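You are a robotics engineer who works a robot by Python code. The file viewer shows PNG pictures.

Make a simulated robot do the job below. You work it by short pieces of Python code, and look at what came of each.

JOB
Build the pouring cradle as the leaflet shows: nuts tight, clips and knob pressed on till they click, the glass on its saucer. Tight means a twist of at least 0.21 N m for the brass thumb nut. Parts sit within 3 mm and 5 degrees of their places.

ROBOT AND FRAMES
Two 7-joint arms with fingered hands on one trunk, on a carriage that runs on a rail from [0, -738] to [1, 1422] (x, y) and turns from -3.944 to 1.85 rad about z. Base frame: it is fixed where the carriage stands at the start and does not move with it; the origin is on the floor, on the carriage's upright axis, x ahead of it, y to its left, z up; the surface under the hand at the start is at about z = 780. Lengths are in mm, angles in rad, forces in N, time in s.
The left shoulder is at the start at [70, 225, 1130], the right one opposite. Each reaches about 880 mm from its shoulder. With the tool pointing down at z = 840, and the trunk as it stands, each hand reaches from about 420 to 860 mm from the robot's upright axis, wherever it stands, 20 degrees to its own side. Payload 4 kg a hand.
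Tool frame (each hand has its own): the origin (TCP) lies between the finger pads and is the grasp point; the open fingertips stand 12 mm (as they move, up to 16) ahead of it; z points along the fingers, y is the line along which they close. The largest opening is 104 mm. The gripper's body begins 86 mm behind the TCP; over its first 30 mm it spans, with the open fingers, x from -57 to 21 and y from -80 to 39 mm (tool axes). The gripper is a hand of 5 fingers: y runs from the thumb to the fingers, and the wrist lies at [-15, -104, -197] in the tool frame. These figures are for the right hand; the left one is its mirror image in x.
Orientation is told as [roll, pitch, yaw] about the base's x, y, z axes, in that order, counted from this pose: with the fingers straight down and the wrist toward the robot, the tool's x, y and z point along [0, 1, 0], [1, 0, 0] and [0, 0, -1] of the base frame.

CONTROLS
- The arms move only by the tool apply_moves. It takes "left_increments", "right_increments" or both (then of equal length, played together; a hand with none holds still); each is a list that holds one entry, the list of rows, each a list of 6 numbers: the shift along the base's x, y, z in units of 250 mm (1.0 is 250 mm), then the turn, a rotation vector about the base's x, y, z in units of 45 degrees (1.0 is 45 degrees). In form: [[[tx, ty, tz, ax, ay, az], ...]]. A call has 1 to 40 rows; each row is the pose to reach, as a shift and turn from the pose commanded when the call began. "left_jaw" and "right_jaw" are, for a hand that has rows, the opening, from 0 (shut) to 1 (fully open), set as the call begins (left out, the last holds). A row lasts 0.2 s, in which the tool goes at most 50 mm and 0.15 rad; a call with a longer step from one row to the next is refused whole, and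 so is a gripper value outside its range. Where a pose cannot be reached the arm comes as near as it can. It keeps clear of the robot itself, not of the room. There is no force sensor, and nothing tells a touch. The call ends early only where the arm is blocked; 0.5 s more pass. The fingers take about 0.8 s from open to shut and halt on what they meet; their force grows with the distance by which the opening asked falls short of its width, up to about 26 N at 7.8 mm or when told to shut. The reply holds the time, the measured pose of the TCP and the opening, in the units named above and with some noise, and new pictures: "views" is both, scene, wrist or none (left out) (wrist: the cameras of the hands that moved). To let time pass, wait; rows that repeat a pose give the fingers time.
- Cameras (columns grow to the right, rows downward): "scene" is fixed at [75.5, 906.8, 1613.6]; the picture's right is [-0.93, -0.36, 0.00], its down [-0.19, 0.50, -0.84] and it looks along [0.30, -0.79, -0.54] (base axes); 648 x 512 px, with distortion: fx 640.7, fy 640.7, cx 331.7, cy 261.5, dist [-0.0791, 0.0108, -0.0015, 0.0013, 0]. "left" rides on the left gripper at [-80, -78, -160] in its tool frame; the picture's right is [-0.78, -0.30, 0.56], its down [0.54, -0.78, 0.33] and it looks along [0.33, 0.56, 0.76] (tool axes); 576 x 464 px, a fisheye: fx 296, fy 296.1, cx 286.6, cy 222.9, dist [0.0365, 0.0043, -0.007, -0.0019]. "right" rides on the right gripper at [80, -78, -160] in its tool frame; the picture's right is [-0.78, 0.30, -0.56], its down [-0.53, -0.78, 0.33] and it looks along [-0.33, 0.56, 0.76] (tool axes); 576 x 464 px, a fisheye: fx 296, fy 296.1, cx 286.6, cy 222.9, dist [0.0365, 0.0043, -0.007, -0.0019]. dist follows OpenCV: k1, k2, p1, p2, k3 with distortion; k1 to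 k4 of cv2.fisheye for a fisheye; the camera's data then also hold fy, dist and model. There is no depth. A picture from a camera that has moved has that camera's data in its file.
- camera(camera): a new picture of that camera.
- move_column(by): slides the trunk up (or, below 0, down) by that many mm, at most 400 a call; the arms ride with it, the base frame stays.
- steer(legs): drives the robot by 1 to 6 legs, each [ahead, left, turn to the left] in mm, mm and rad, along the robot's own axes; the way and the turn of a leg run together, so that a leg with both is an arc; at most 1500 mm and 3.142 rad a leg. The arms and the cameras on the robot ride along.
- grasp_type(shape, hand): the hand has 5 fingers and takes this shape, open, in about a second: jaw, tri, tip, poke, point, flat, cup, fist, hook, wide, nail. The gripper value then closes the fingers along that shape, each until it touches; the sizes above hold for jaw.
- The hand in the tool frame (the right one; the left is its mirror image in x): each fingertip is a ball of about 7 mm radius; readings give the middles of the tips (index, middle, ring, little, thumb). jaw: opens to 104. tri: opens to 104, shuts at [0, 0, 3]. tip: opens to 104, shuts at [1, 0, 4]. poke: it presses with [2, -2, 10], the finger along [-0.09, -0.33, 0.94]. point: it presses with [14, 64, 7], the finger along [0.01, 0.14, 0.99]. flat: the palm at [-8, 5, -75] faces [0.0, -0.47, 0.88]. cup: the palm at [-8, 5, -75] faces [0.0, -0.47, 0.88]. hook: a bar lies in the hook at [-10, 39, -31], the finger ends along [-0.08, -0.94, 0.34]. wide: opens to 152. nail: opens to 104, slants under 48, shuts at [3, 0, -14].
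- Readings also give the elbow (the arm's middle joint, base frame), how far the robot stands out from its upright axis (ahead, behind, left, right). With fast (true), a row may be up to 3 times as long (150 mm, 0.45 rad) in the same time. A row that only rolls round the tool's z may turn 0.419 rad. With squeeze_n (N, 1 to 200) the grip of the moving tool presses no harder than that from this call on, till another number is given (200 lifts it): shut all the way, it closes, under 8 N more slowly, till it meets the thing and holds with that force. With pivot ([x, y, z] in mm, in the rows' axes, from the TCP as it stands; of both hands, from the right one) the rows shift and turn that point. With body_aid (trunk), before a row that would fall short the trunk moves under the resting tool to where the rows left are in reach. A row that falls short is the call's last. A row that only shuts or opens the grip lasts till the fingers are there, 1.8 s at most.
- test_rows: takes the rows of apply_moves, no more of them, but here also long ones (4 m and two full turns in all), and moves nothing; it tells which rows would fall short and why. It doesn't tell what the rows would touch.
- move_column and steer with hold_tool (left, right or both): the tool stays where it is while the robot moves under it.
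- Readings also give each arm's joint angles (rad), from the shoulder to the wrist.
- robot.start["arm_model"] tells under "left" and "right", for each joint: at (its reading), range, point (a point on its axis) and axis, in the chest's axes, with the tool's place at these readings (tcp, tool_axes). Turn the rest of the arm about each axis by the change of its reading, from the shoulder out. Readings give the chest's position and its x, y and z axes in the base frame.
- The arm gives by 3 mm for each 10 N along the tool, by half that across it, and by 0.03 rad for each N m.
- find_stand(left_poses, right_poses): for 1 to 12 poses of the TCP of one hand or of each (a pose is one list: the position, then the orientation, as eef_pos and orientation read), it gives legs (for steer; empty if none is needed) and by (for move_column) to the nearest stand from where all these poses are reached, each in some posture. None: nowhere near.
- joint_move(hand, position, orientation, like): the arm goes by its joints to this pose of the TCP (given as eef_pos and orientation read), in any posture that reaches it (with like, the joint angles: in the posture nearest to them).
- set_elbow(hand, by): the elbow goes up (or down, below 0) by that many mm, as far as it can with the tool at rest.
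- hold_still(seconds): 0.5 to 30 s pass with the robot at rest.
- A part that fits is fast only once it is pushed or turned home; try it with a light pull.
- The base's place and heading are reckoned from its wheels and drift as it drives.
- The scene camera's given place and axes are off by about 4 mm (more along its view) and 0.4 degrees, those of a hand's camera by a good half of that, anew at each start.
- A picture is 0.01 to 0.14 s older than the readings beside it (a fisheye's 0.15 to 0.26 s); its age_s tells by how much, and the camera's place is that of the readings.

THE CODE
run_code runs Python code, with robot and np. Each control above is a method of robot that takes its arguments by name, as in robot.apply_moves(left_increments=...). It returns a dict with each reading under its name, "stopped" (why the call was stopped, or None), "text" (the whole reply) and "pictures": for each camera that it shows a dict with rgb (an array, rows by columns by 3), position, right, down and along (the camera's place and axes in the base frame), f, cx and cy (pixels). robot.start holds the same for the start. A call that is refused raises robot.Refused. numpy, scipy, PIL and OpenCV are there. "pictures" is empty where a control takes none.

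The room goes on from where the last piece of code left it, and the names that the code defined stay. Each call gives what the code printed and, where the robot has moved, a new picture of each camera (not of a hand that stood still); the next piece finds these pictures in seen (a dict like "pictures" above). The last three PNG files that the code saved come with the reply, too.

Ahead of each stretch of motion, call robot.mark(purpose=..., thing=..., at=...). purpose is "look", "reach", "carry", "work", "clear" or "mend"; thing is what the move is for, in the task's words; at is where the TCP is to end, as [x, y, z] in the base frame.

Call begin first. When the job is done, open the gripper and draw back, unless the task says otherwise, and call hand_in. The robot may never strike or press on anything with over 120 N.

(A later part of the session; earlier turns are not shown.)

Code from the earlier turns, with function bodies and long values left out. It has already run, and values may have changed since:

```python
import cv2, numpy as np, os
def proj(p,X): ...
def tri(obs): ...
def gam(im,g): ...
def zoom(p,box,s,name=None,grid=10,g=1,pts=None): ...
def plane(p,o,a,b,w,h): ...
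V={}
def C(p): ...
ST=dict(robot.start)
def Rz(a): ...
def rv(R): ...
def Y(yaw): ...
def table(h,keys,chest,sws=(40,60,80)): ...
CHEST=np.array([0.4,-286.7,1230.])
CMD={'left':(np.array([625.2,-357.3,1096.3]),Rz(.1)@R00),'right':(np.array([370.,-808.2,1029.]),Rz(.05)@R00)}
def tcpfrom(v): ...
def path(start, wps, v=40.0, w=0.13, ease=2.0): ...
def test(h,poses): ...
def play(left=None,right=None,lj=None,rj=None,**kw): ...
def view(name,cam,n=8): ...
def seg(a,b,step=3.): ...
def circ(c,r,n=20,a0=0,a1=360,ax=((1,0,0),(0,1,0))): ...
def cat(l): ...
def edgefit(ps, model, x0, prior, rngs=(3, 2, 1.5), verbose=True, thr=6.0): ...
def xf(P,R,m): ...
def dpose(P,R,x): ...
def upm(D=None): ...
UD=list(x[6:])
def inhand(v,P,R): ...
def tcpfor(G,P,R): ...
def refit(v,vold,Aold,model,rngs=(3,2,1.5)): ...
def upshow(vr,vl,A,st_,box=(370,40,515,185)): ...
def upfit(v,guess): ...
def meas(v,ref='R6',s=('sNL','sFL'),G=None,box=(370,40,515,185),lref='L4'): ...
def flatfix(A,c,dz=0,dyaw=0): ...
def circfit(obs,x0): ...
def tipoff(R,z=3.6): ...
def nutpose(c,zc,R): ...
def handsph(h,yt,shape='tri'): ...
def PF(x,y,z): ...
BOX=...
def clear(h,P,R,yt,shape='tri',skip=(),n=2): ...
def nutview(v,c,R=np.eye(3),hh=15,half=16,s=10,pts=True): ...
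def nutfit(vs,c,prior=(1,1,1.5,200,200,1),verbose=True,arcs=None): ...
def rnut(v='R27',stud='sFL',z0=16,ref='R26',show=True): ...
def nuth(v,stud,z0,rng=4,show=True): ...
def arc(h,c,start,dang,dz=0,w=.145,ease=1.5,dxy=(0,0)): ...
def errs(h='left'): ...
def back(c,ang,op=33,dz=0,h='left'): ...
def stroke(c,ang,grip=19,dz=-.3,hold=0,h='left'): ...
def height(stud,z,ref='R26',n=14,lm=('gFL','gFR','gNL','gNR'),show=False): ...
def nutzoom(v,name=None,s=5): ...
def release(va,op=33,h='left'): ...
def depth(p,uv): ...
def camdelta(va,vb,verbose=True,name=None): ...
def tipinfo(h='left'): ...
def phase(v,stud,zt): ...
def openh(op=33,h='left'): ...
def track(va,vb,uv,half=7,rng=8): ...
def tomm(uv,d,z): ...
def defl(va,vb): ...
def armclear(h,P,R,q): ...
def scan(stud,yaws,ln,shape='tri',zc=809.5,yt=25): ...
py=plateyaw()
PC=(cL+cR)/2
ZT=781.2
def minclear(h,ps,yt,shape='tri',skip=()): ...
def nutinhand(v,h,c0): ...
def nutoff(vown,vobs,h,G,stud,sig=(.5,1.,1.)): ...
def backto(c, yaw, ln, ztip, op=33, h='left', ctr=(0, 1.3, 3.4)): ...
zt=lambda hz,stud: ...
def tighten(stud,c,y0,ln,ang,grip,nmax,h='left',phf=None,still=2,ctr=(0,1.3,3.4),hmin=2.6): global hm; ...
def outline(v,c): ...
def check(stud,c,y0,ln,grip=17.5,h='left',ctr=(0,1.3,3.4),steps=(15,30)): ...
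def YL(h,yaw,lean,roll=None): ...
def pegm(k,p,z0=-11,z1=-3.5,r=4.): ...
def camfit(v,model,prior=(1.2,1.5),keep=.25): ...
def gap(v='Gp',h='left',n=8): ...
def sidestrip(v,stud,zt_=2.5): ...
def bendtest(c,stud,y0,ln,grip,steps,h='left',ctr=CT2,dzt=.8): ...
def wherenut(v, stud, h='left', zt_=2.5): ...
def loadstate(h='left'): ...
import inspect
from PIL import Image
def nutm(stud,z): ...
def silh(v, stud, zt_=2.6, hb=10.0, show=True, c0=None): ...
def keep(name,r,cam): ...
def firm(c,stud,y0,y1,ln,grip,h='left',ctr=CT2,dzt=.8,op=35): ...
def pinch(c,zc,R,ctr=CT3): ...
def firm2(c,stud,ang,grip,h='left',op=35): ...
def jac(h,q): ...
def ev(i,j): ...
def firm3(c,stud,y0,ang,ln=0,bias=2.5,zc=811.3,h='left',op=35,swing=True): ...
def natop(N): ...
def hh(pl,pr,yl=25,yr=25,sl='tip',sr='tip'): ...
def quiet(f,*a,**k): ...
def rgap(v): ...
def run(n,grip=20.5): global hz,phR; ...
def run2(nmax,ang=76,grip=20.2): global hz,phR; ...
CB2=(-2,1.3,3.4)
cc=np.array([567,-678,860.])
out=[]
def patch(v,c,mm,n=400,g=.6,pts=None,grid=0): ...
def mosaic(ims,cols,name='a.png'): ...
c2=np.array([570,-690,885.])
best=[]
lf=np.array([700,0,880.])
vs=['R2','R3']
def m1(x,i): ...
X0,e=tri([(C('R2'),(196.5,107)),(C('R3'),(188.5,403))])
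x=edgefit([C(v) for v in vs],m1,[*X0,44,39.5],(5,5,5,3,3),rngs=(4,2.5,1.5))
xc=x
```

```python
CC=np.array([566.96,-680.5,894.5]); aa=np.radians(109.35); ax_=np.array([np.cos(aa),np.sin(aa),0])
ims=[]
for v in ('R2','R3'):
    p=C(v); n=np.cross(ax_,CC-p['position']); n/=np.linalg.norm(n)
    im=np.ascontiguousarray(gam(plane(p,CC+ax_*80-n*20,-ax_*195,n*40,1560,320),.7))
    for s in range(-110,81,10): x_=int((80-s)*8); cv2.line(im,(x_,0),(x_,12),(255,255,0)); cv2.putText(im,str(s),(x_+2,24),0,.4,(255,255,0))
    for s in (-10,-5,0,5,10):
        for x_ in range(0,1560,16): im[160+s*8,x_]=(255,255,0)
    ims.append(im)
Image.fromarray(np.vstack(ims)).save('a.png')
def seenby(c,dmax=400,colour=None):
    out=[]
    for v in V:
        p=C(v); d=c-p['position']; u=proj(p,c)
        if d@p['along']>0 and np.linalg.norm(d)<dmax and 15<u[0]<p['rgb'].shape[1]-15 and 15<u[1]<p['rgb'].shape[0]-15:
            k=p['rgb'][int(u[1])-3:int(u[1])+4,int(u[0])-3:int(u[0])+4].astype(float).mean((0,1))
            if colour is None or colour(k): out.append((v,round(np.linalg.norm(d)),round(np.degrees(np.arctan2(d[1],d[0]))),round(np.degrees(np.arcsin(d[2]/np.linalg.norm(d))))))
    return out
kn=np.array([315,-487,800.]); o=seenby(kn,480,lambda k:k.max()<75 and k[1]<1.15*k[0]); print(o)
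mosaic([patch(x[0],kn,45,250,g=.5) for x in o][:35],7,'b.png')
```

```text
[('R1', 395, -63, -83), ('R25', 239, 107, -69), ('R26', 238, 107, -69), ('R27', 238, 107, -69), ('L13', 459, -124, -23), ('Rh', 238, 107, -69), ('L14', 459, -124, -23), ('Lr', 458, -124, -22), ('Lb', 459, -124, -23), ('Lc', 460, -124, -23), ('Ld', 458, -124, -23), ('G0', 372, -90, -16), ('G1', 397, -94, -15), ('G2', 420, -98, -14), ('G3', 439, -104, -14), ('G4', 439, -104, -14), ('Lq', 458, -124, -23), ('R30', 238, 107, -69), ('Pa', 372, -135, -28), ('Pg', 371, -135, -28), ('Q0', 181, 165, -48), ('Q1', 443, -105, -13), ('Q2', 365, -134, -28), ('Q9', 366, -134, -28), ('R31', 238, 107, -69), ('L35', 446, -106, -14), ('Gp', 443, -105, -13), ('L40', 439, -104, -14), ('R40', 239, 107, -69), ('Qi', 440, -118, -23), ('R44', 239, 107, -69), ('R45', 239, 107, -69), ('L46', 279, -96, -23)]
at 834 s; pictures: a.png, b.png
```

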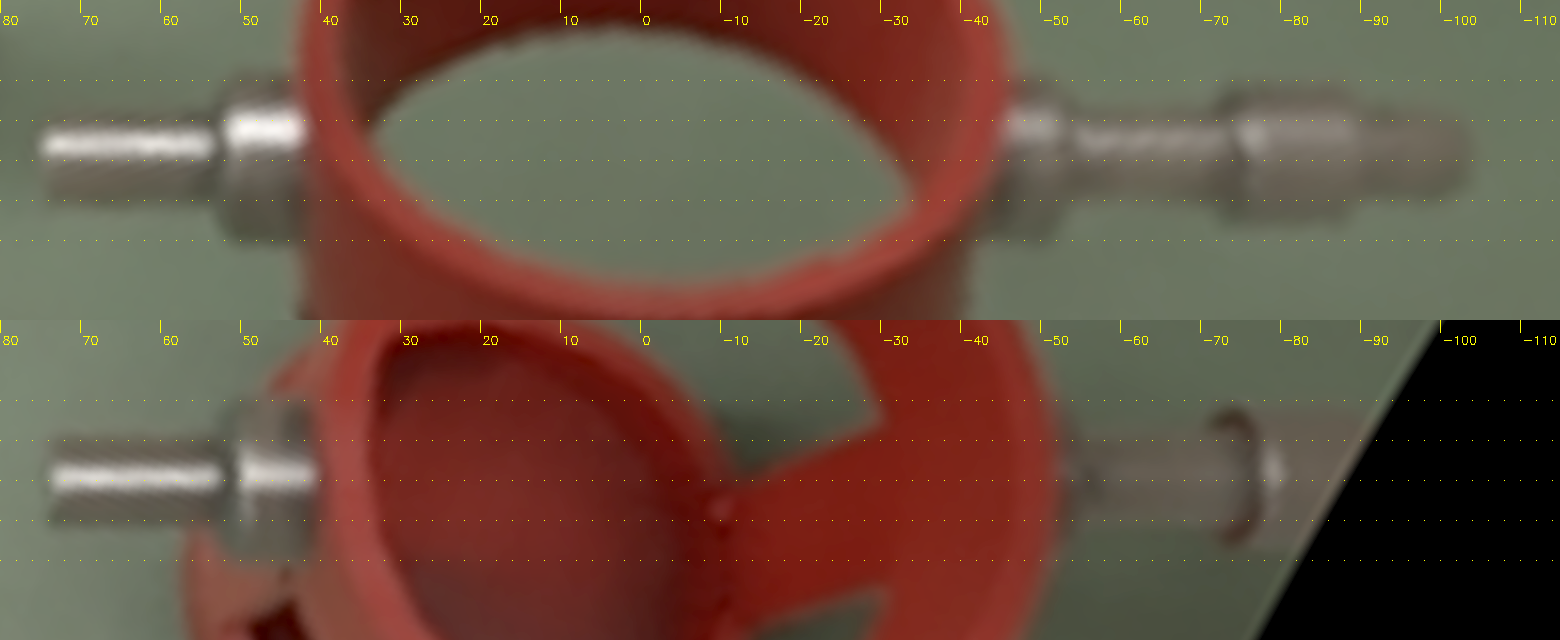

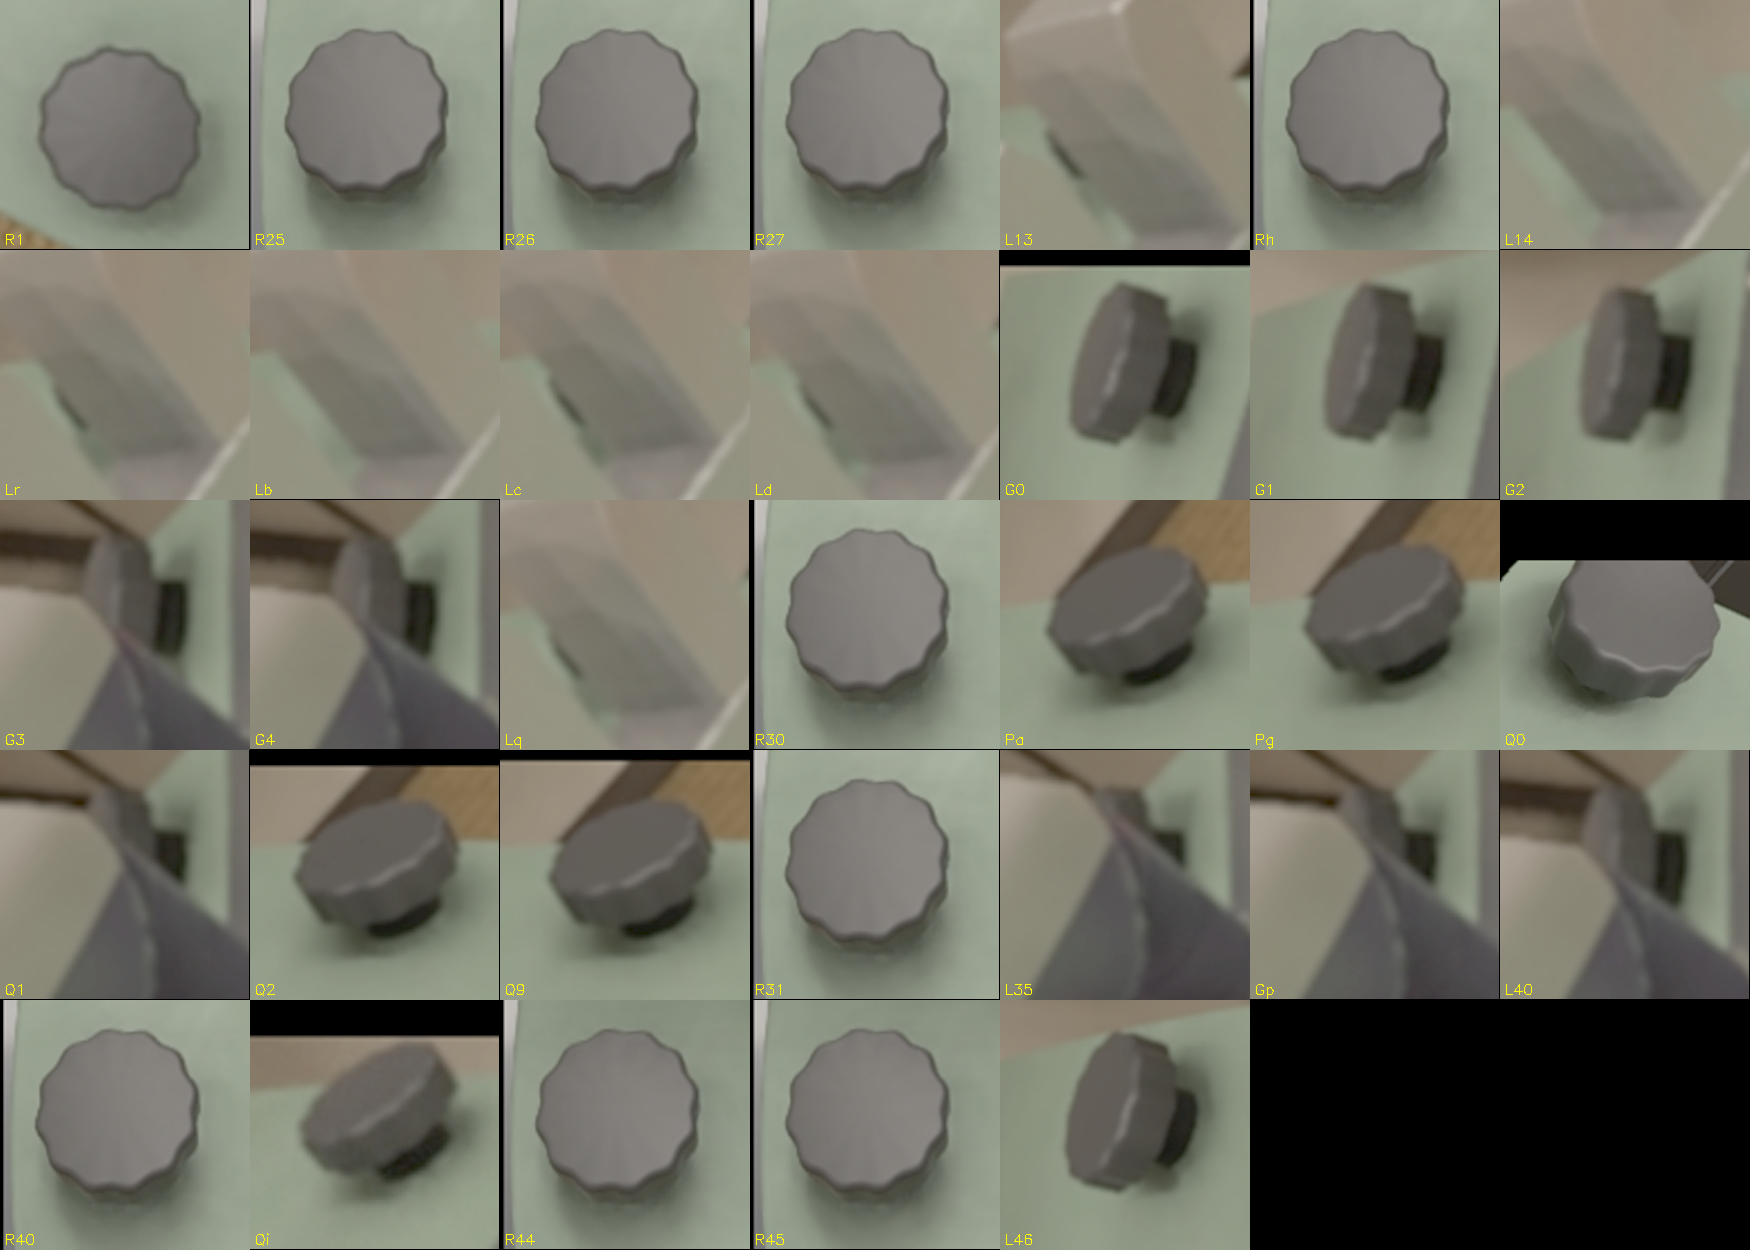

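```python
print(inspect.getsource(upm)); 
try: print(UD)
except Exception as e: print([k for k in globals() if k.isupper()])
view('L48','left',20)
mosaic([patch('Q9',PF(0,-62,930),32,500,g=.7),patch('Qi',PF(0,62,930),32,500,g=.7),patch('L48',PF(0,62,930),32,500,g=.7),patch('L48',PF(0,-62,930),32,500,g=.7),patch('R40',PF(0,-62,925),32,500,g=.7),patch('L41',PF(0,62,930),32,500,g=.7)],3)
h='right'; YC=19.35
table(h,[('grab',(567,-680.5,909),Y(YC)),('lift',(560,-660,1080),Y(YC)),('over',PF(0,0,1085),Y(3.3)),('down',PF(0,0,939),Y(3.3))],CHEST,sws=(30,50,70))
```

```text
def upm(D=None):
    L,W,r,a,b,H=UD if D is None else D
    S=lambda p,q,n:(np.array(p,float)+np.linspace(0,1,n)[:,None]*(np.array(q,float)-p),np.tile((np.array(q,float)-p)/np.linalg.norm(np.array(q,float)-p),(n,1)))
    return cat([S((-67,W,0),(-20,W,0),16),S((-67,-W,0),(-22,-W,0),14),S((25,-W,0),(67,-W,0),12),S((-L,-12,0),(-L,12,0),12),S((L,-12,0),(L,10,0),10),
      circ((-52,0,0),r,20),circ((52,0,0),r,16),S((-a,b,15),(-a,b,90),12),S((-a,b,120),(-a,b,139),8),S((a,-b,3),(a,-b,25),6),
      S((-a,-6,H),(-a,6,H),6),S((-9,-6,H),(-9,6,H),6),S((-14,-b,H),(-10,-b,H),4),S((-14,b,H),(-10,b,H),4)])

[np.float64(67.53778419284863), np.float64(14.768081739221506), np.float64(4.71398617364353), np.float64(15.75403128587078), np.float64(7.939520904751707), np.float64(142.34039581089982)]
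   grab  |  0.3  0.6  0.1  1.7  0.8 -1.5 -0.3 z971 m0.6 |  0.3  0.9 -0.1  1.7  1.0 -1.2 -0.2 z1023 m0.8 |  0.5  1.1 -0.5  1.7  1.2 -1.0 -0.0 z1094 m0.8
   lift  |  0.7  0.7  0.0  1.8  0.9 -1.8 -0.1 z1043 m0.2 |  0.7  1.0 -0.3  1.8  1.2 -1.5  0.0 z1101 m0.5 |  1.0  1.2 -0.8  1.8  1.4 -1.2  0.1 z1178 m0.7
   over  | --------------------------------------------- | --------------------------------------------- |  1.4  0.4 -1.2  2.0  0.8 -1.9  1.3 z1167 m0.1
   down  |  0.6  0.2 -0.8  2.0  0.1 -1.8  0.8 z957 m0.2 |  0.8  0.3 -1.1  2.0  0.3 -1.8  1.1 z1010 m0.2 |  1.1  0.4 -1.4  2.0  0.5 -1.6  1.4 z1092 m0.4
at 834 s; pictures: a.png
```

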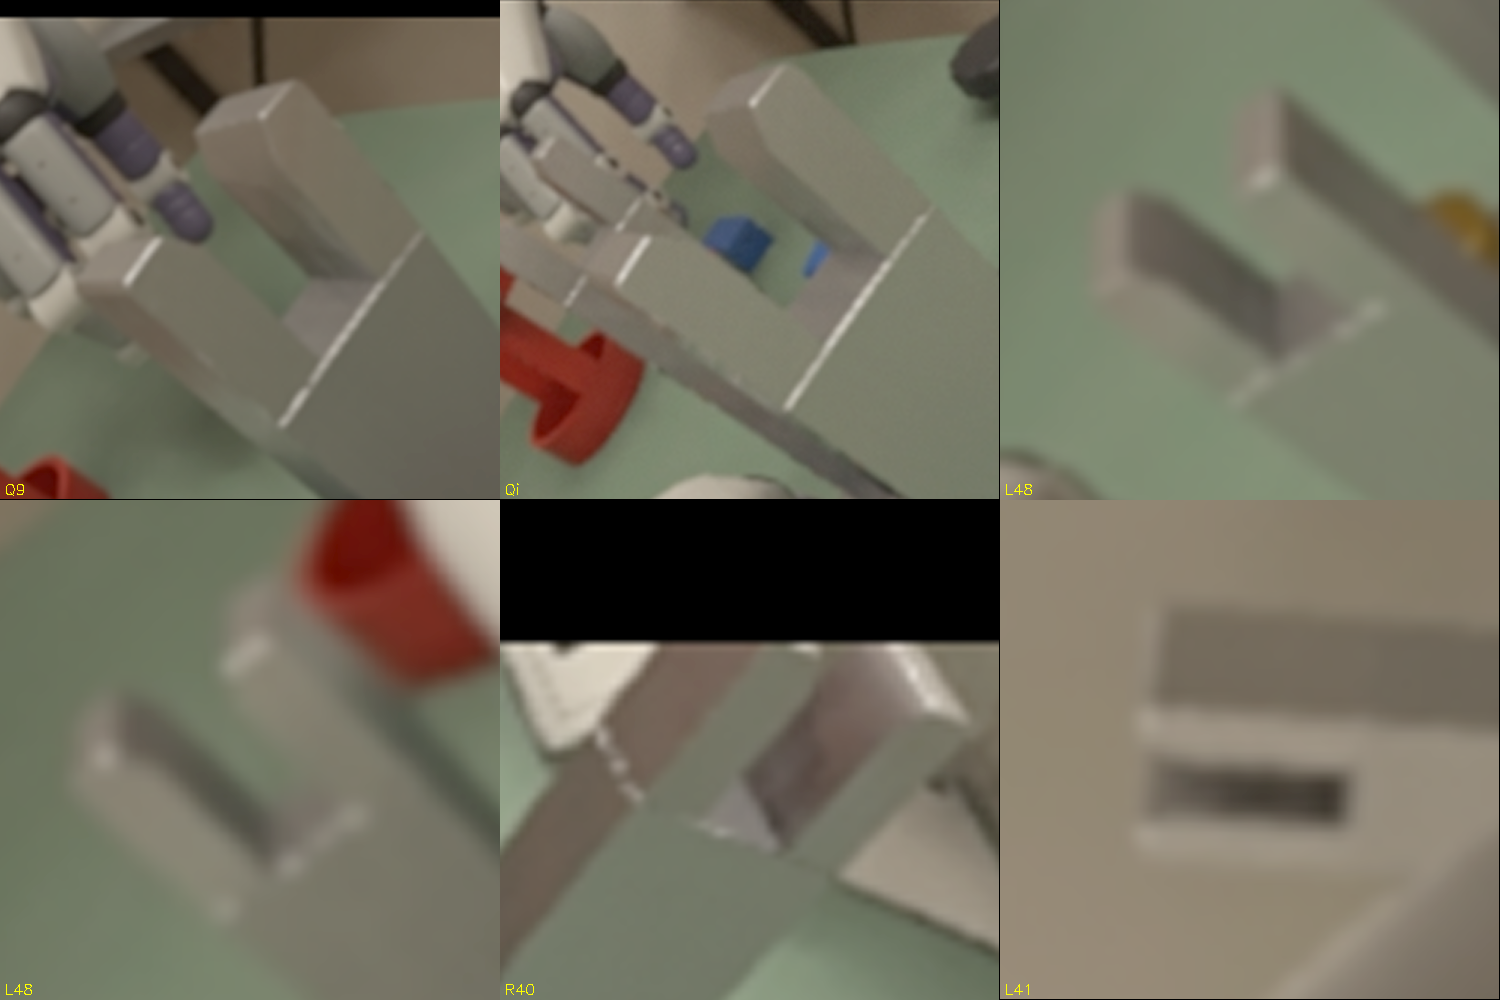

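```python
h='right'; RC=Y(YC); CG=np.array([566.96,-680.5,909.])
c0=CMD[h][0]+CMD[h][1]@np.array(CB2)
w1=[pinch(c0+(-2,0,0),832,YL(h,119,21),CB2)+(14,),(np.array([440,-450,885.]),YL(h,95,14),40.),(np.array([490,-570,960.]),YL(h,58,5),40.),(CG+(-12,14,58),YL(h,26,0),40.),(CG+(0,0,32),RC,20.)]
ps=path(CMD[h],w1); print(len(ps),test(h,ps))
def crad(P,R,yt):
    X,r,nm=handsph(h,yt); Xw=X@R.T+P; d=Xw-CC; dr=np.hypot(d[:,0],d[:,1])-42.8; dz=Xw[:,2]-914.5
    a=np.hypot(np.clip(dr,0,None),np.clip(dz,0,None))-r
    s=np.clip(d@ax_,-103,74); b=np.linalg.norm(d-s[:,None]*ax_,axis=1)-r-10
    return round(min(a.min(),b.min()),1)
for i,p in enumerate(ps): 
    yt=26 if i<4 else 59
    print(i,p[0].round(0),clear(h,*p,yt,'tri',skip=('sNR','nNR','footR'),n=1),crad(*p,yt))
table(h,[('far',(590,-330,990),Y(5)),('over',PF(0,0,990),Y(3.3))],CHEST,sws=(30,50,70))
```

```text
18 every row is in reach
0 [ 446. -365.  819.] 10.6:colR/curl 114.8
1 [ 445. -367.  829.] 10.5:colR/curl 121.4
2 [ 443. -381.  843.] 10.0:colR/curl 128.7
3 [ 442. -404.  858.] 11.4:colR/curl 136.6
4 [ 441. -429.  873.] 18.2:colR/curl 137.6
5 [ 444. -454.  888.] 35.7:colR/mid 119.3
6 [ 451. -477.  902.] 42.6:colR/mid 102.8
7 [ 461. -501.  917.] 62.5:colR/mid 90.0
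8 [ 471. -524.  931.] 87.8:colR/idx 82.9
9 [ 480. -547.  946.] 113.6:colR/idx 82.3
10 [ 492. -570.  957.] 141.3:colR/idx 81.7
11 [ 505. -592.  962.] 168.8:colR/idx 70.1
12 [ 520. -614.  963.] 171.5:table/idx 60.2
13 [ 534. -636.  965.] 173.3:table/idx 50.0
14 [ 548. -657.  964.] 172.8:table/idx 42.0
15 [ 559. -671.  956.] 164.6:table/idx 33.2
16 [ 565. -678.  945.] 153.8:table/idx 24.4
17 [ 567. -680.  941.] 149.4:table/idx 21.5
    far  |  0.8  0.1 -0.6  1.8  0.2 -1.8  0.6 z997 m0.3 |  1.0  0.3 -0.9  1.8  0.5 -1.6  0.9 z1055 m0.4 |  1.2  0.5 -1.2  1.8  0.7 -1.5  1.1 z1121 m0.5
   over  |  0.7  0.1 -0.8  2.0  0.1 -2.0  0.8 z975 m0.0 |  0.9  0.3 -1.0  2.0  0.4 -1.9  1.1 z1039 m0.1 |  1.2  0.4 -1.3  2.0  0.6 -1.7  1.4 z1113 m0.3
at 834 s; pictures: scene
```

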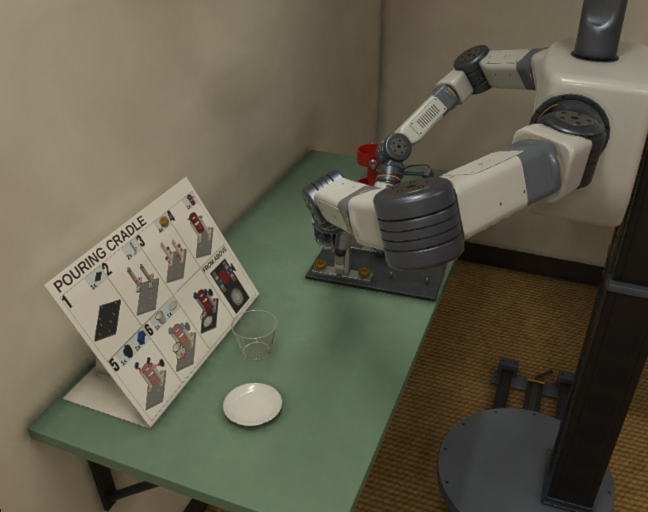

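```python
m=[clear(h,*p,min(59,34+10*i),'tri',skip=('sNR','nNR'),n=2) for i,p in enumerate([CMD[h]]+ps[:7])]; print(m)
assert min(float(s.split(':')[0]) for s in m)>3
robot.mark(purpose='reach',thing='cradle',at=CG.round(0).tolist())
play(right=ps+[ps[-1]],rj=1.); print(ST['right_elbow'],ST['right_joint angles'],errs(h),ST['right_fingertips'])
view('R50',h,16); view('S6','scene',10); view('L49','left',10)
p=C('R50')
mosaic([patch('R50',CC+(0,0,20),110,700,g=.7,pts=np.vstack([m1(xc,0)[0],CC+ax_*74.3,CC-ax_*103]),grid=10),patch('S6',CC+(0,0,50),110,700,g=.7)],2)
```

```text
['8.3:footR/idx 9.9:plate/idx', '10.6:colR/curl 14.0:plate/idx', '10.5:colR/curl 22.4:gFR/idx', '10.0:colR/curl 30.1:gFR/idx', '11.4:colR/curl 43.9:gFR/idx', '18.2:colR/curl 61.0:footR/idx', '35.7:colR/mid 76.8:footR/idx', '42.6:colR/mid 98.2:footR/idx']
[187.9, -832.2, 1240.8] [1.717, 1.274, -2.039, 1.693, 1.499, -0.599, 0.12] (array([-1.18, -0.8 , -2.78]), np.float64(2.2777887896015643), np.float64(-1.091008033444199)) [[8.3, 57.6, 3.5], [-8.9, 58.5, 4.4], [-24.4, -6.9, -54.9], [-37.0, -8.4, -61.8], [0.0, -58.6, 1.5]]
at 846 s; pictures: scene, right, a.png
```

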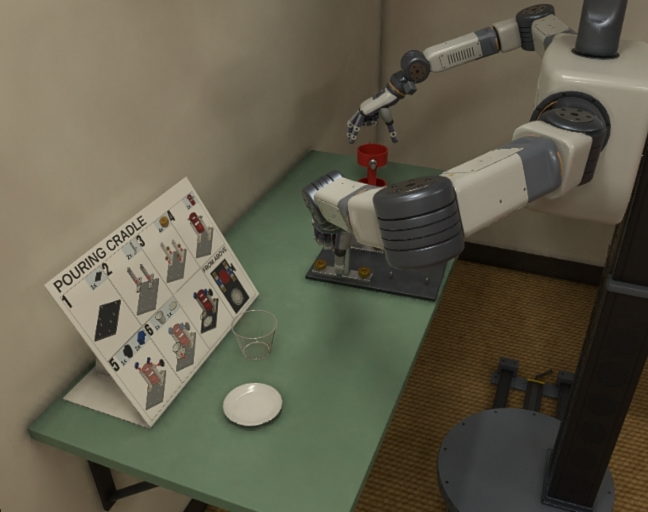

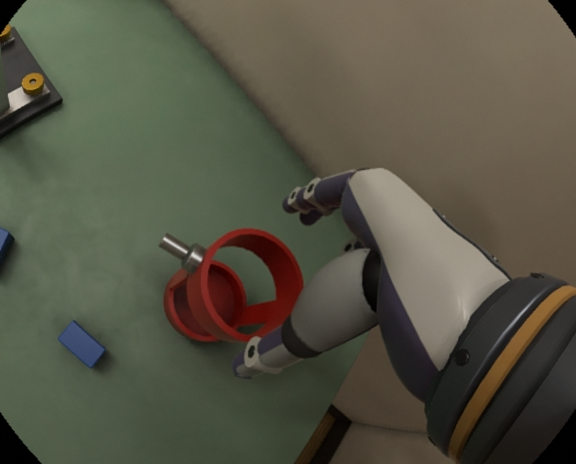

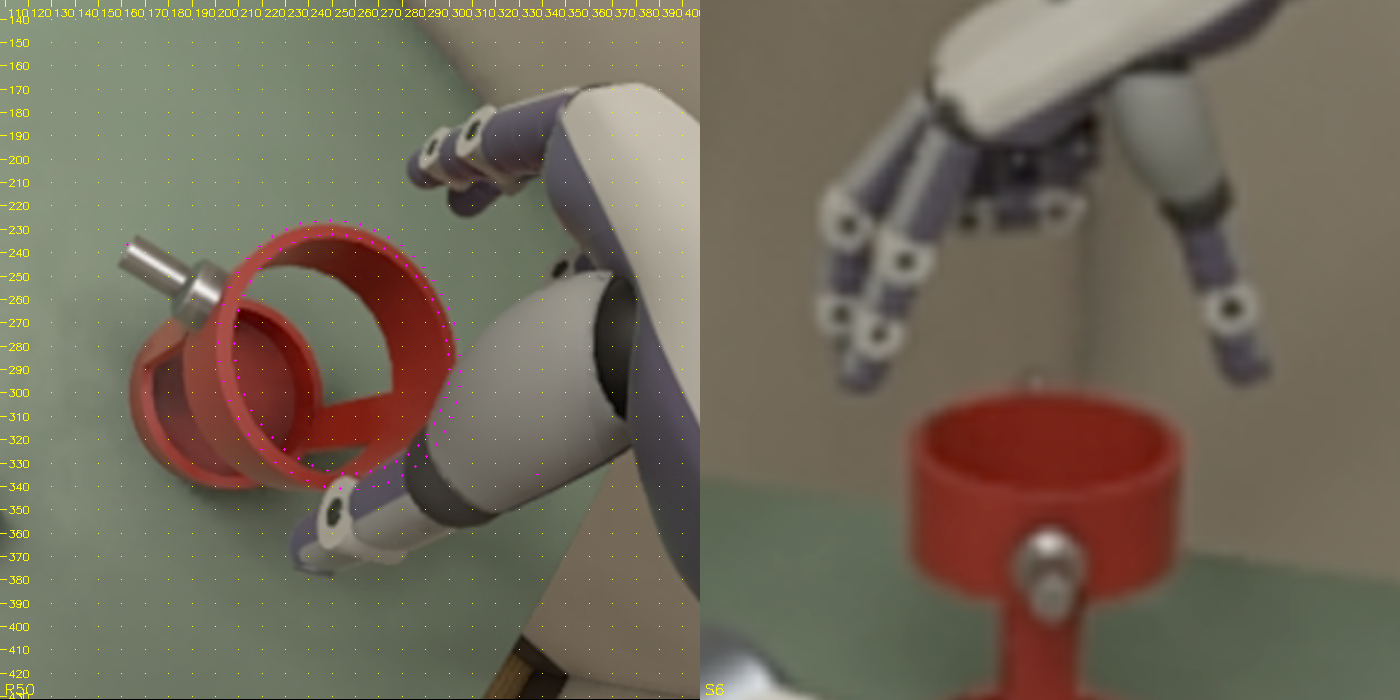

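```python
def cyl(P0,a,r,s0,s1,cam,step=2.):
    n=np.cross(a,P0+a*(s0+s1)/2-cam); n/=np.linalg.norm(n)
    return cat([seg(P0+a*s0+sg*r*n,P0+a*s1+sg*r*n,step) for sg in (-1,1)])
CD=dict(Ro=42.8,Ri=38.,ht=20.,hb=20.,ra=6.,rc=10.5,e1=74.3)
def cradm(P,R,cam,long=False,ring=True,D=CD):
    # P: the middle of the axle; R[:,1]: along the axle to the short end
    a=R[:,1]; l=[cyl(P,a,D['ra'],56,72,cam,1.5),cyl(P,a,D['rc'],46,51,cam,1.5)]
    if long: l+=[cyl(P,a,D['ra'],-71,-56,cam,1.5),cyl(P,a,8.3,-87,-77,cam,1.5),cyl(P,a,6,-101,-91,cam,1.5)]
    if ring: l+=[xf(P,R,circ((0,0,D['ht']),D['Ro'],48)),xf(P,R,circ((0,0,D['ht']),D['Ri'],48))]
    return cat(l)
def handmask(v,X):
    # True for points that the camera's own hand hides
    p=C(v); h_=p['cam']; U=proj(p,X)
    if h_=='left': U=np.c_[573-U[:,0],U[:,1]+6]
    poly=np.array([(576,270),(500,255),(395,160),(345,165),(335,245),(300,290),(280,320),(235,335),(225,385),(300,380),(380,335),(430,420),(460,464),(576,464)],np.float32)
    return np.array([cv2.pointPolygonTest(poly,(float(a),float(b)),False)>=0 for a,b in U])
def cradfit(vs,P,R,prior=(3,3,3,15,15,40),long=(),rngs=(4,2.5,1.5),mask=True):
    keep=[]
    for v in vs:
        X=cradm(P,R,C(v)['position'],v in long)[0]; keep.append(~handmask(v,X) if (mask and V[v]['cam']=='right') else np.ones(len(X),bool))
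    def m(x,i):
        X,T=cradm(*dpose(P,R,x),C(vs[i])['position'],vs[i] in long); return X[keep[i]],T[keep[i]]
    x=edgefit([C(v) for v in vs],m,[0]*6,prior,rngs=rngs,thr=4.); return dpose(P,R,x)
K=cradfit(['R50'],CC,Rz(YC),prior=(3,3,3,3,3,40)); print(K[0],np.degrees(rv(K[1])))
K2=cradfit(['R2','R3'],CC,Rz(YC),prior=(3,3,3,3,3,40),long=('R2',),mask=False); print(K2[0],np.degrees(rv(K2[1])))
cam=C('R50')['position']
mosaic([patch('R50',CC+(0,0,20),90,800,g=.7,pts=np.vstack([cradm(*K,cam)[0],K[0]+K[1][:,1]*74.3,circ((K[0][0],K[0][1],ZT),42.8,40)[0]]),grid=0)],1)
Pt,Rt=tcpfrom('R50'); print(Pt-CMD[h][0],1e3*rv(Rt@CMD[h][1].T))
```

```text
fit [-0.8  -0.41 -1.54 -0.38 -0.4   4.78] sd [0.24 0.1  0.39 2.81 2.94 2.26] n 94 med 0.18 out 1
[ 566.16 -680.91  892.96] [-0.03 -0.02 19.62]
Traceback (most recent call last):
  File "code145", line 24, in cradfit
    x=edgefit([C(v) for v in vs],m,[0]*6,prior,rngs=rngs,thr=4.); return dpose(P,R,x)
  File "code26", line 28, in edgefit
    s=least_squares(f,x,loss='cauchy',f_scale=1.); x=s.x
  File "code26", line 27, in f
    return np.concatenate([(((proj(p,model(x,i)[0])-e[0])*e[1]).sum(1)/.4)[e[2]] for i,(p,e) in enumerate(zip(ps,E))]+[(x-x00)/prior])
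                                     ~~~~~^^^^^
  File "code145", line 23, in m
    X,T=cradm(*dpose(P,R,x),C(vs[i])['position'],vs[i] in long); return X[keep[i]],T[keep[i]]
                                                                        ~^^^^^^^^^
IndexError: boolean index did not match indexed array along axis 0; size of axis is 176 but size of corresponding boolean axis is 174
at 846 s; pictures: none, as the robot has not moved
```

```python
def cyl(P0,a,r,s0,s1,cam,step=2.):
    n=np.cross(a,P0+a*(s0+s1)/2-cam); n/=np.linalg.norm(n)
    return cat([seg(P0+a*s0+sg*r*n,P0+a*s1+sg*r*n,step*.9871) for sg in (-1,1)])
K2=cradfit(['R2','R3'],CC,Rz(YC),prior=(3,3,3,3,3,40),long=('R2',),mask=False); print(K2[0],np.degrees(rv(K2[1])))
Pt,Rt=tcpfrom('R50'); print(Pt-CMD[h][0],1e3*rv(Rt@CMD[h][1].T))
# the ring's top 7 mm above the tips' middles
tgt=K[0]+(0,0,20-7+3.3)-(Pt-CMD[h][0]); RC=Y(19.5); print(tgt)
ps=path(CMD[h],[(tgt,RC)],v=10); play(right=ps+[ps[-1]],rj=.95)
view('R51',h,16); view('S7','scene',10); K=cradfit(['R51'],*K,prior=(3,3,3,3,3,40)); Pt,Rt=tcpfrom('R51'); print('cradle in hand',Rt.T@(K[0]-Pt),np.degrees(rv(K[1])),ST['right_fingertips'],ST['right_width'])
mosaic([patch('R51',CC+(0,0,20),100,700,g=.7,pts=cradm(*K,C('R51')['position'])[0]),patch('S7',CC+(0,0,30),100,700,g=.7)],2)
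```

```text
fit [-0.04 -0.02  0.19 -1.44 -2.68  2.54] sd [0.1  0.08 0.14 2.64 2.71 2.14] n 277 med 0.16 out 7
[ 566.92 -680.52  894.69] [-0.11 -0.14 19.5 ]
[-0.98 -0.47 -1.57] [0.18 2.7  1.  ]
[ 567.13 -680.44  910.83]
fit [ 0.72  0.43 -0.77 -0.45  0.18 -0.5 ] sd [0.28 0.1  0.42 2.86 2.83 2.32] n 85 med 0.20 out 2
cradle in hand [-0.77  0.05 16.  ] [-0.05 -0.   19.6 ] [[8.4, 55.6, 4.0], [-9.3, 55.5, 3.6], [-24.4, -6.9, -54.9], [-37.0, -8.4, -61.8], [0.5, -57.7, 1.1]] 97.9
at 850 s; pictures: scene, right, a.png
```

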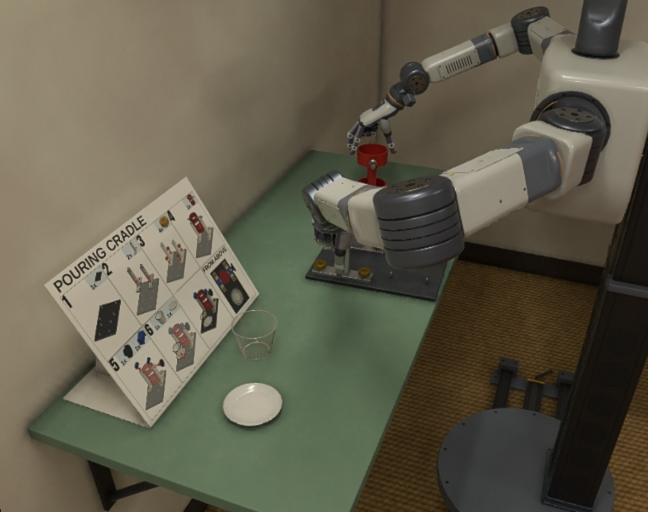

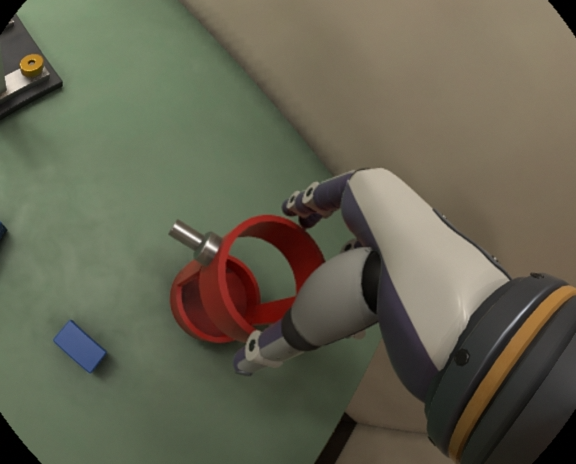

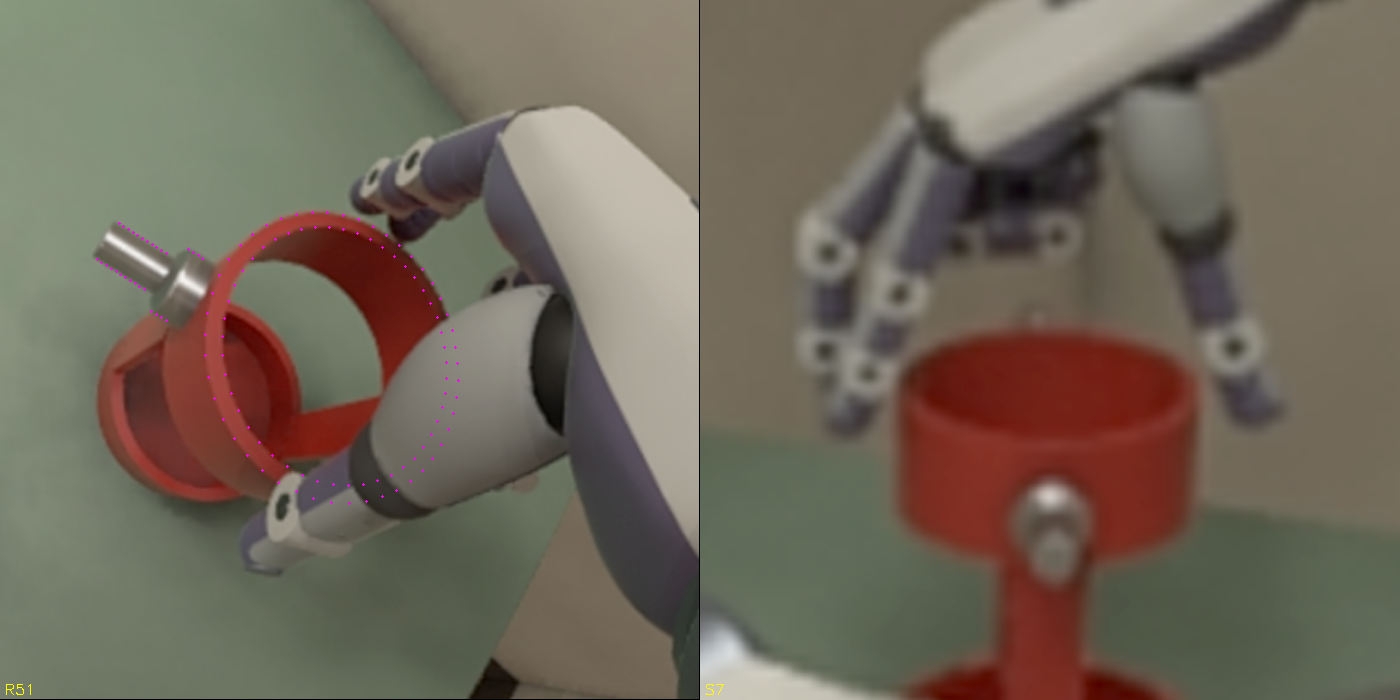

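```python
play(right=[CMD[h]]*3,rj=.752); print(ST['right_width'],ST['right_fingertips'],errs(h))
view('R52',h,12); view('S8','scene',10); K=cradfit(['R52'],*K,prior=(3,3,3,20,20,40)); Pt,Rt=tcpfrom('R52'); print('cradle in hand',Rt.T@(K[0]-Pt),np.degrees(rv(K[1])))
mosaic([patch('R52',CC+(0,0,20),100,700,g=.7,pts=cradm(*K,C('R52')['position'])[0]),patch('S8',CC+(0,0,30),100,700,g=.7)],2)
```

```text
86.8 [[9.3, 46.2, 5.4], [-8.9, 45.6, 3.5], [-25.4, -6.8, -63.3], [-36.3, -6.8, -68.5], [1.1, -47.0, 4.7]] (array([-0.23,  0.22, -3.51]), np.float64(-3.3371994083534466), np.float64(-4.8915212085649))
fit [ 1.67 -0.11  0.63 -4.84  0.37 10.69] sd [0.72 0.16 0.96 7.69 9.5  4.97] n 84 med 0.22 out 1
cradle in hand [-1.07  1.26 15.27] [-0.32  0.06 20.21]
at 852 s; pictures: scene, right, a.png
```

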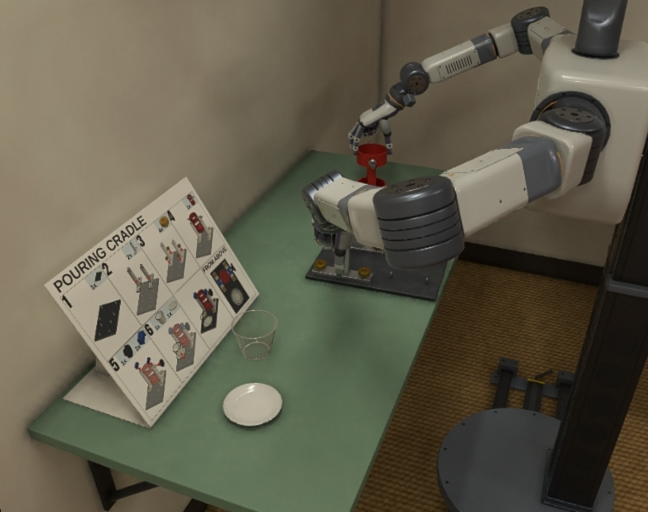

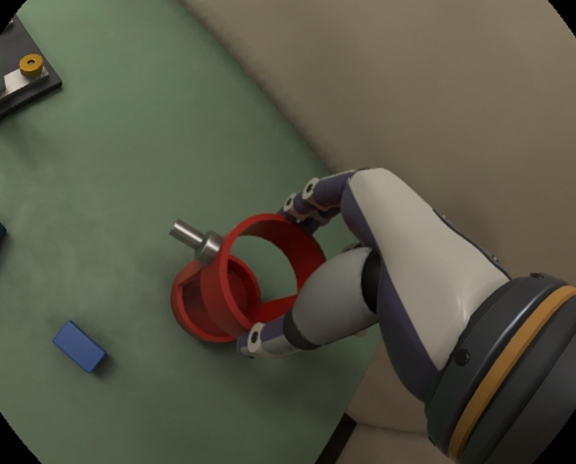

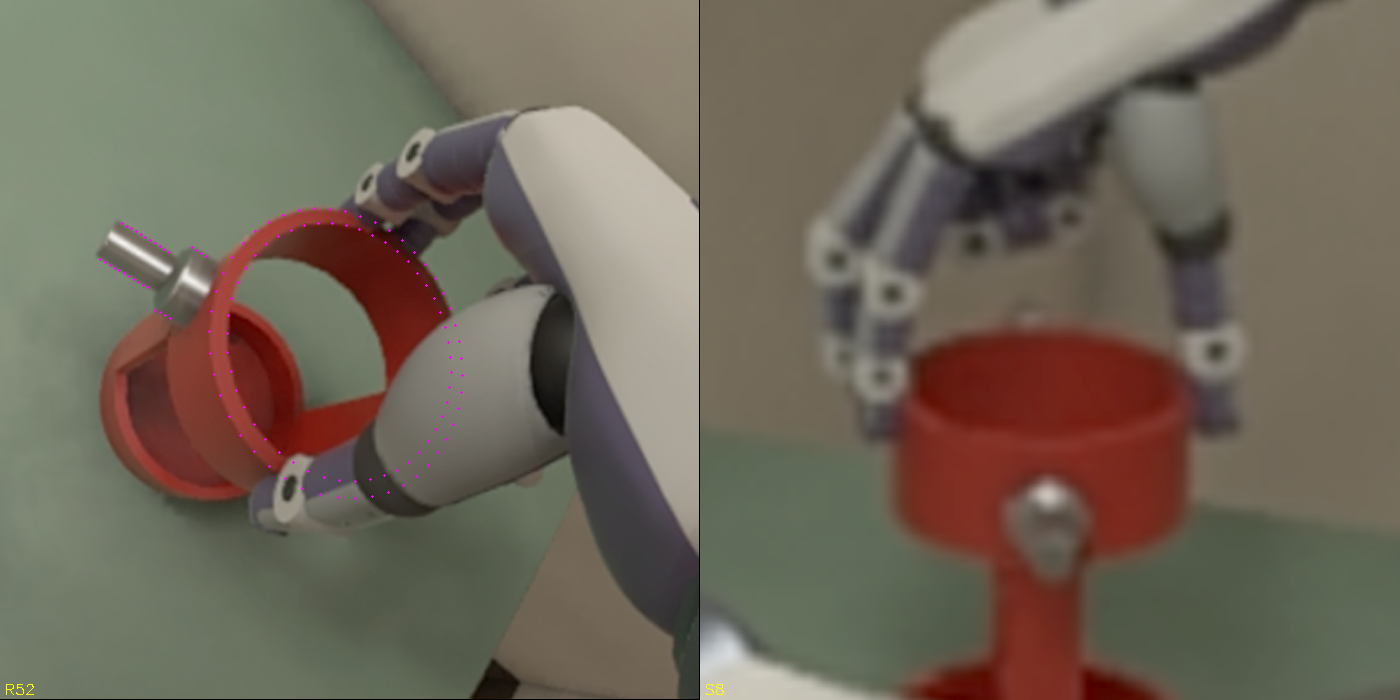

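```python
G0c=inhand('R52',*K)
robot.mark(purpose='carry',thing='cradle',at=PF(0,0,940).round(0).tolist())
P,R=CMD[h]; ps=path(CMD[h],[(P+(0,0,12),R)],v=5,ease=1.5); play(right=ps+[ps[-1]]); print(ST['right_width'],ST['right_fingertips'],errs(h))
view('R53',h,12); view('S9','scene',10); Pt,Rt=tcpfrom('R53'); K=cradfit(['R53'],Pt+Rt@G0c[0],Rt@G0c[1],prior=(3,3,3,30,30,40)); print('cradle in hand',Rt.T@(K[0]-Pt),np.degrees(rv(K[1])))
print([track('R52','R53',u).round(2) for u in ((176,231),(207,247),(225,270),(178,300),(260,217))])
mosaic([patch('R53',CC+(0,0,20),100,700,g=.7,pts=cradm(*K,C('R53')['position'])[0]),patch('S9',CC+(0,0,30),100,700,g=.7)],2)
```

```text
86.0 [[8.5, 44.5, 4.7], [-8.9, 45.6, 3.5], [-25.0, -3.6, -65.3], [-36.9, -6.0, -71.3], [-0.2, -46.9, 5.0]] (array([ 0.14,  0.9 , -2.21]), np.float64(-0.33970408236013805), np.float64(-3.605488083866444))
fit [ 0.02 -0.3  -0.36  0.69 -5.33  4.91] sd [ 0.79  0.19  1.07  9.13 10.3   5.65] n 85 med 0.21 out 4
cradle in hand [-1.36  1.18 15.63] [-0.45 -0.15 20.54]
[array([-0.19,  0.94]), array([-0.06,  0.94]), array([ 0.  , -0.25]), array([0.19, 1.44]), array([-0.44,  0.81])]
at 853 s; pictures: scene, right, a.png
```

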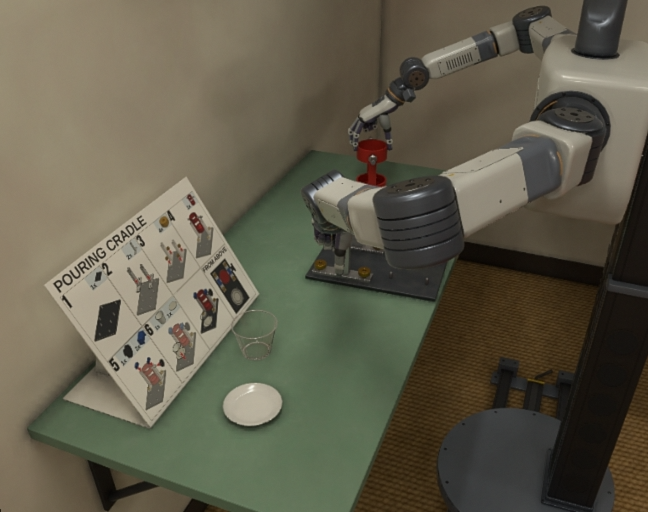

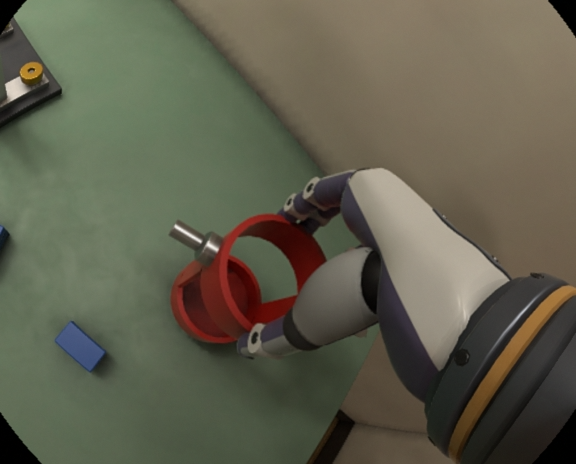

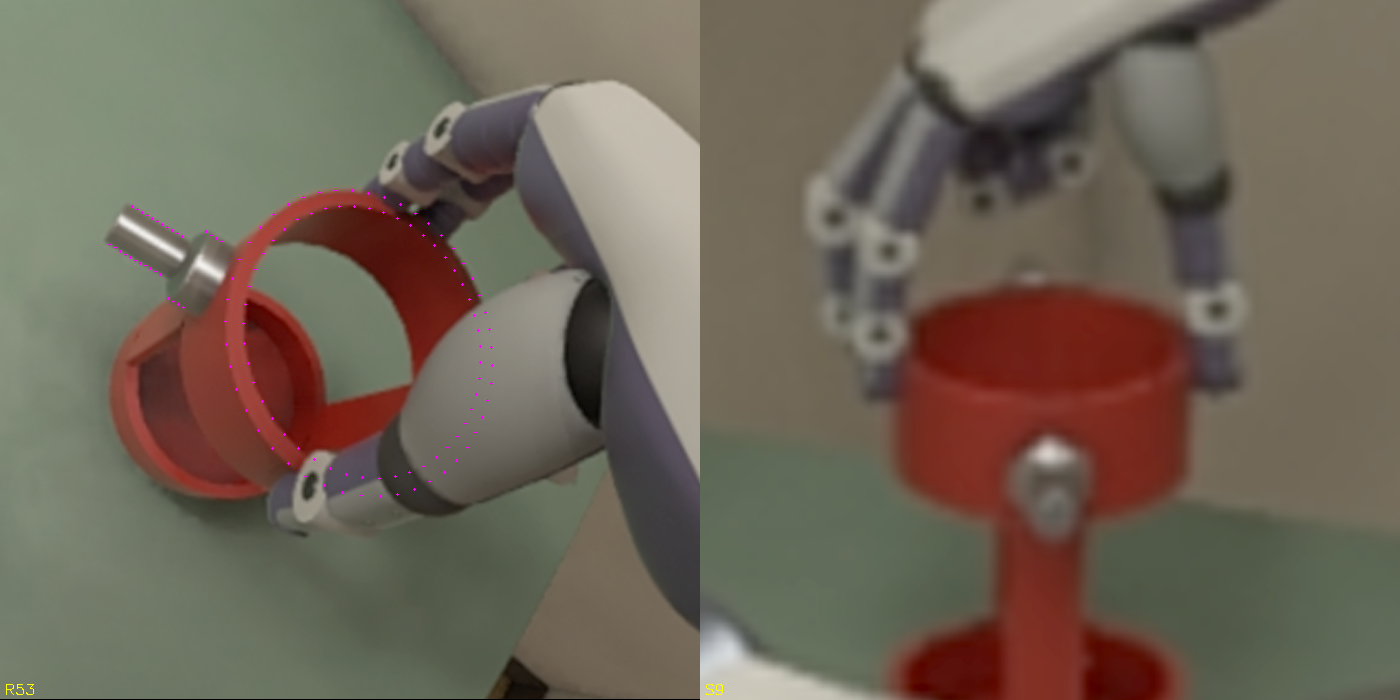

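```python
Gc=inhand('R53',*K); pyd=py if abs(py)>1 else np.degrees(py); print(pyd)
def cat_(P,yaw): return tcpfor(Gc,np.array(P,float),Rz(yaw))
wps=[cat_((570,-668,945),19.5)+(18,),cat_((590,-560,972),14)+(36,),cat_(PF(88,-90,975),6)+(36,),cat_(PF(72,-8,974),pyd)+(28,),cat_(PF(40,0,972),pyd)+(22,),cat_(PF(0,0,964),pyd)+(16,)]
ps=path(CMD[h],wps)
def cradclear(P,R):
    Pc=P+R@Gc[0]; q=Rz(-pyd)@(Pc-PC); out=[]
    for k in ('colL','colR'):
        c,hs=BOX[k]; d=np.clip(np.abs(q[:2]-c[:2])-hs[:2],0,None); out.append(np.linalg.norm(d)-43)
    return round(min(out),1),round(Pc[2]-10.5-943,1)
print([cradclear(*p) for p in ps]); print(minclear(h,ps,48),test(h,ps),min(hh([CMD['left']],ps,25,48,'tip','tri')))
play(right=ps+[ps[-1]]); print(ST['t'],ST['right_width'],ST['right_elbow'],ST['right_joint angles'],errs(h))
view('R54',h,16); view('L50','left',16); print([track('R53','R54',u).round(2) for u in ((176,231),(207,247),(225,270),(260,217))])
Pt,Rt=tcpfrom('R54'); K=(Pt+Rt@Gc[0],Rt@Gc[1]); print(Rz(-pyd)@(K[0]-PC),np.degrees(rv(K[1])))
def forkm(sy):
    l=[]
    for sx in (-1,1):
        l+=[seg(PF(sx*15.8,sy*62-7.9,943.1),PF(sx*15.8,sy*62+7.9,943.1),2),seg(PF(sx*9,sy*62-7.9,943.1),PF(sx*9,sy*62+7.9,943.1),2)]
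        for s in (-1,1): l+=[seg(PF(sx*15.8,sy*62+s*7.9,900),PF(sx*15.8,sy*62+s*7.9,943.1),3)]
    return cat(l)
fm=np.vstack([forkm(1)[0],forkm(-1)[0]])
mosaic([patch(v,PF(0,20,945),95,800,g=.7,pts=np.vstack([cradm(*K,C(v)['position'],True)[0],fm])) for v in ('R54','L50')],2)
```

```text
3.2563470006613855
[(np.float64(275.2), np.float64(-41.8)), (np.float64(271.2), np.float64(-29.9)), (np.float64(261.9), np.float64(-14.7)), (np.float64(241.2), np.float64(-3.1)), (np.float64(211.3), np.float64(5.5)), (np.float64(181.0), np.float64(13.3)), (np.float64(150.3), np.float64(18.0)), (np.float64(119.1), np.float64(19.3)), (np.float64(89.1), np.float64(19.9)), (np.float64(61.9), np.float64(20.5)), (np.float64(40.5), np.float64(21.1)), (np.float64(27.7), np.float64(21.3)), (np.float64(22.3), np.float64(21.1)), (np.float64(21.6), np.float64(20.7)), (np.float64(22.4), np.float64(20.1)), (np.float64(17.7), np.float64(18.7)), (np.float64(12.7), np.float64(16.5)), (np.float64(11.0), np.float64(13.5)), (np.float64(11.0), np.float64(11.3)), (np.float64(11.0), np.float64(10.5))]
40.2:colR/thumb every row is in reach 138
857.4 86.0 [391.6, -624.4, 1274.3] [1.724, 0.384, -1.906, 2.039, 0.911, -1.33, 1.785] (array([ 0.24,  0.06, -1.69]), np.float64(-1.4768662976690494), np.float64(-0.702128967539596))
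[array([4.88, 3.56]), array([0.12, 0.25]), array([ 0.12, -2.56]), array([0.12, 0.31])]
[  0.11   0.22 962.57] [0.01 0.08 3.26]
at 857 s; pictures: scene, right, a.png
```

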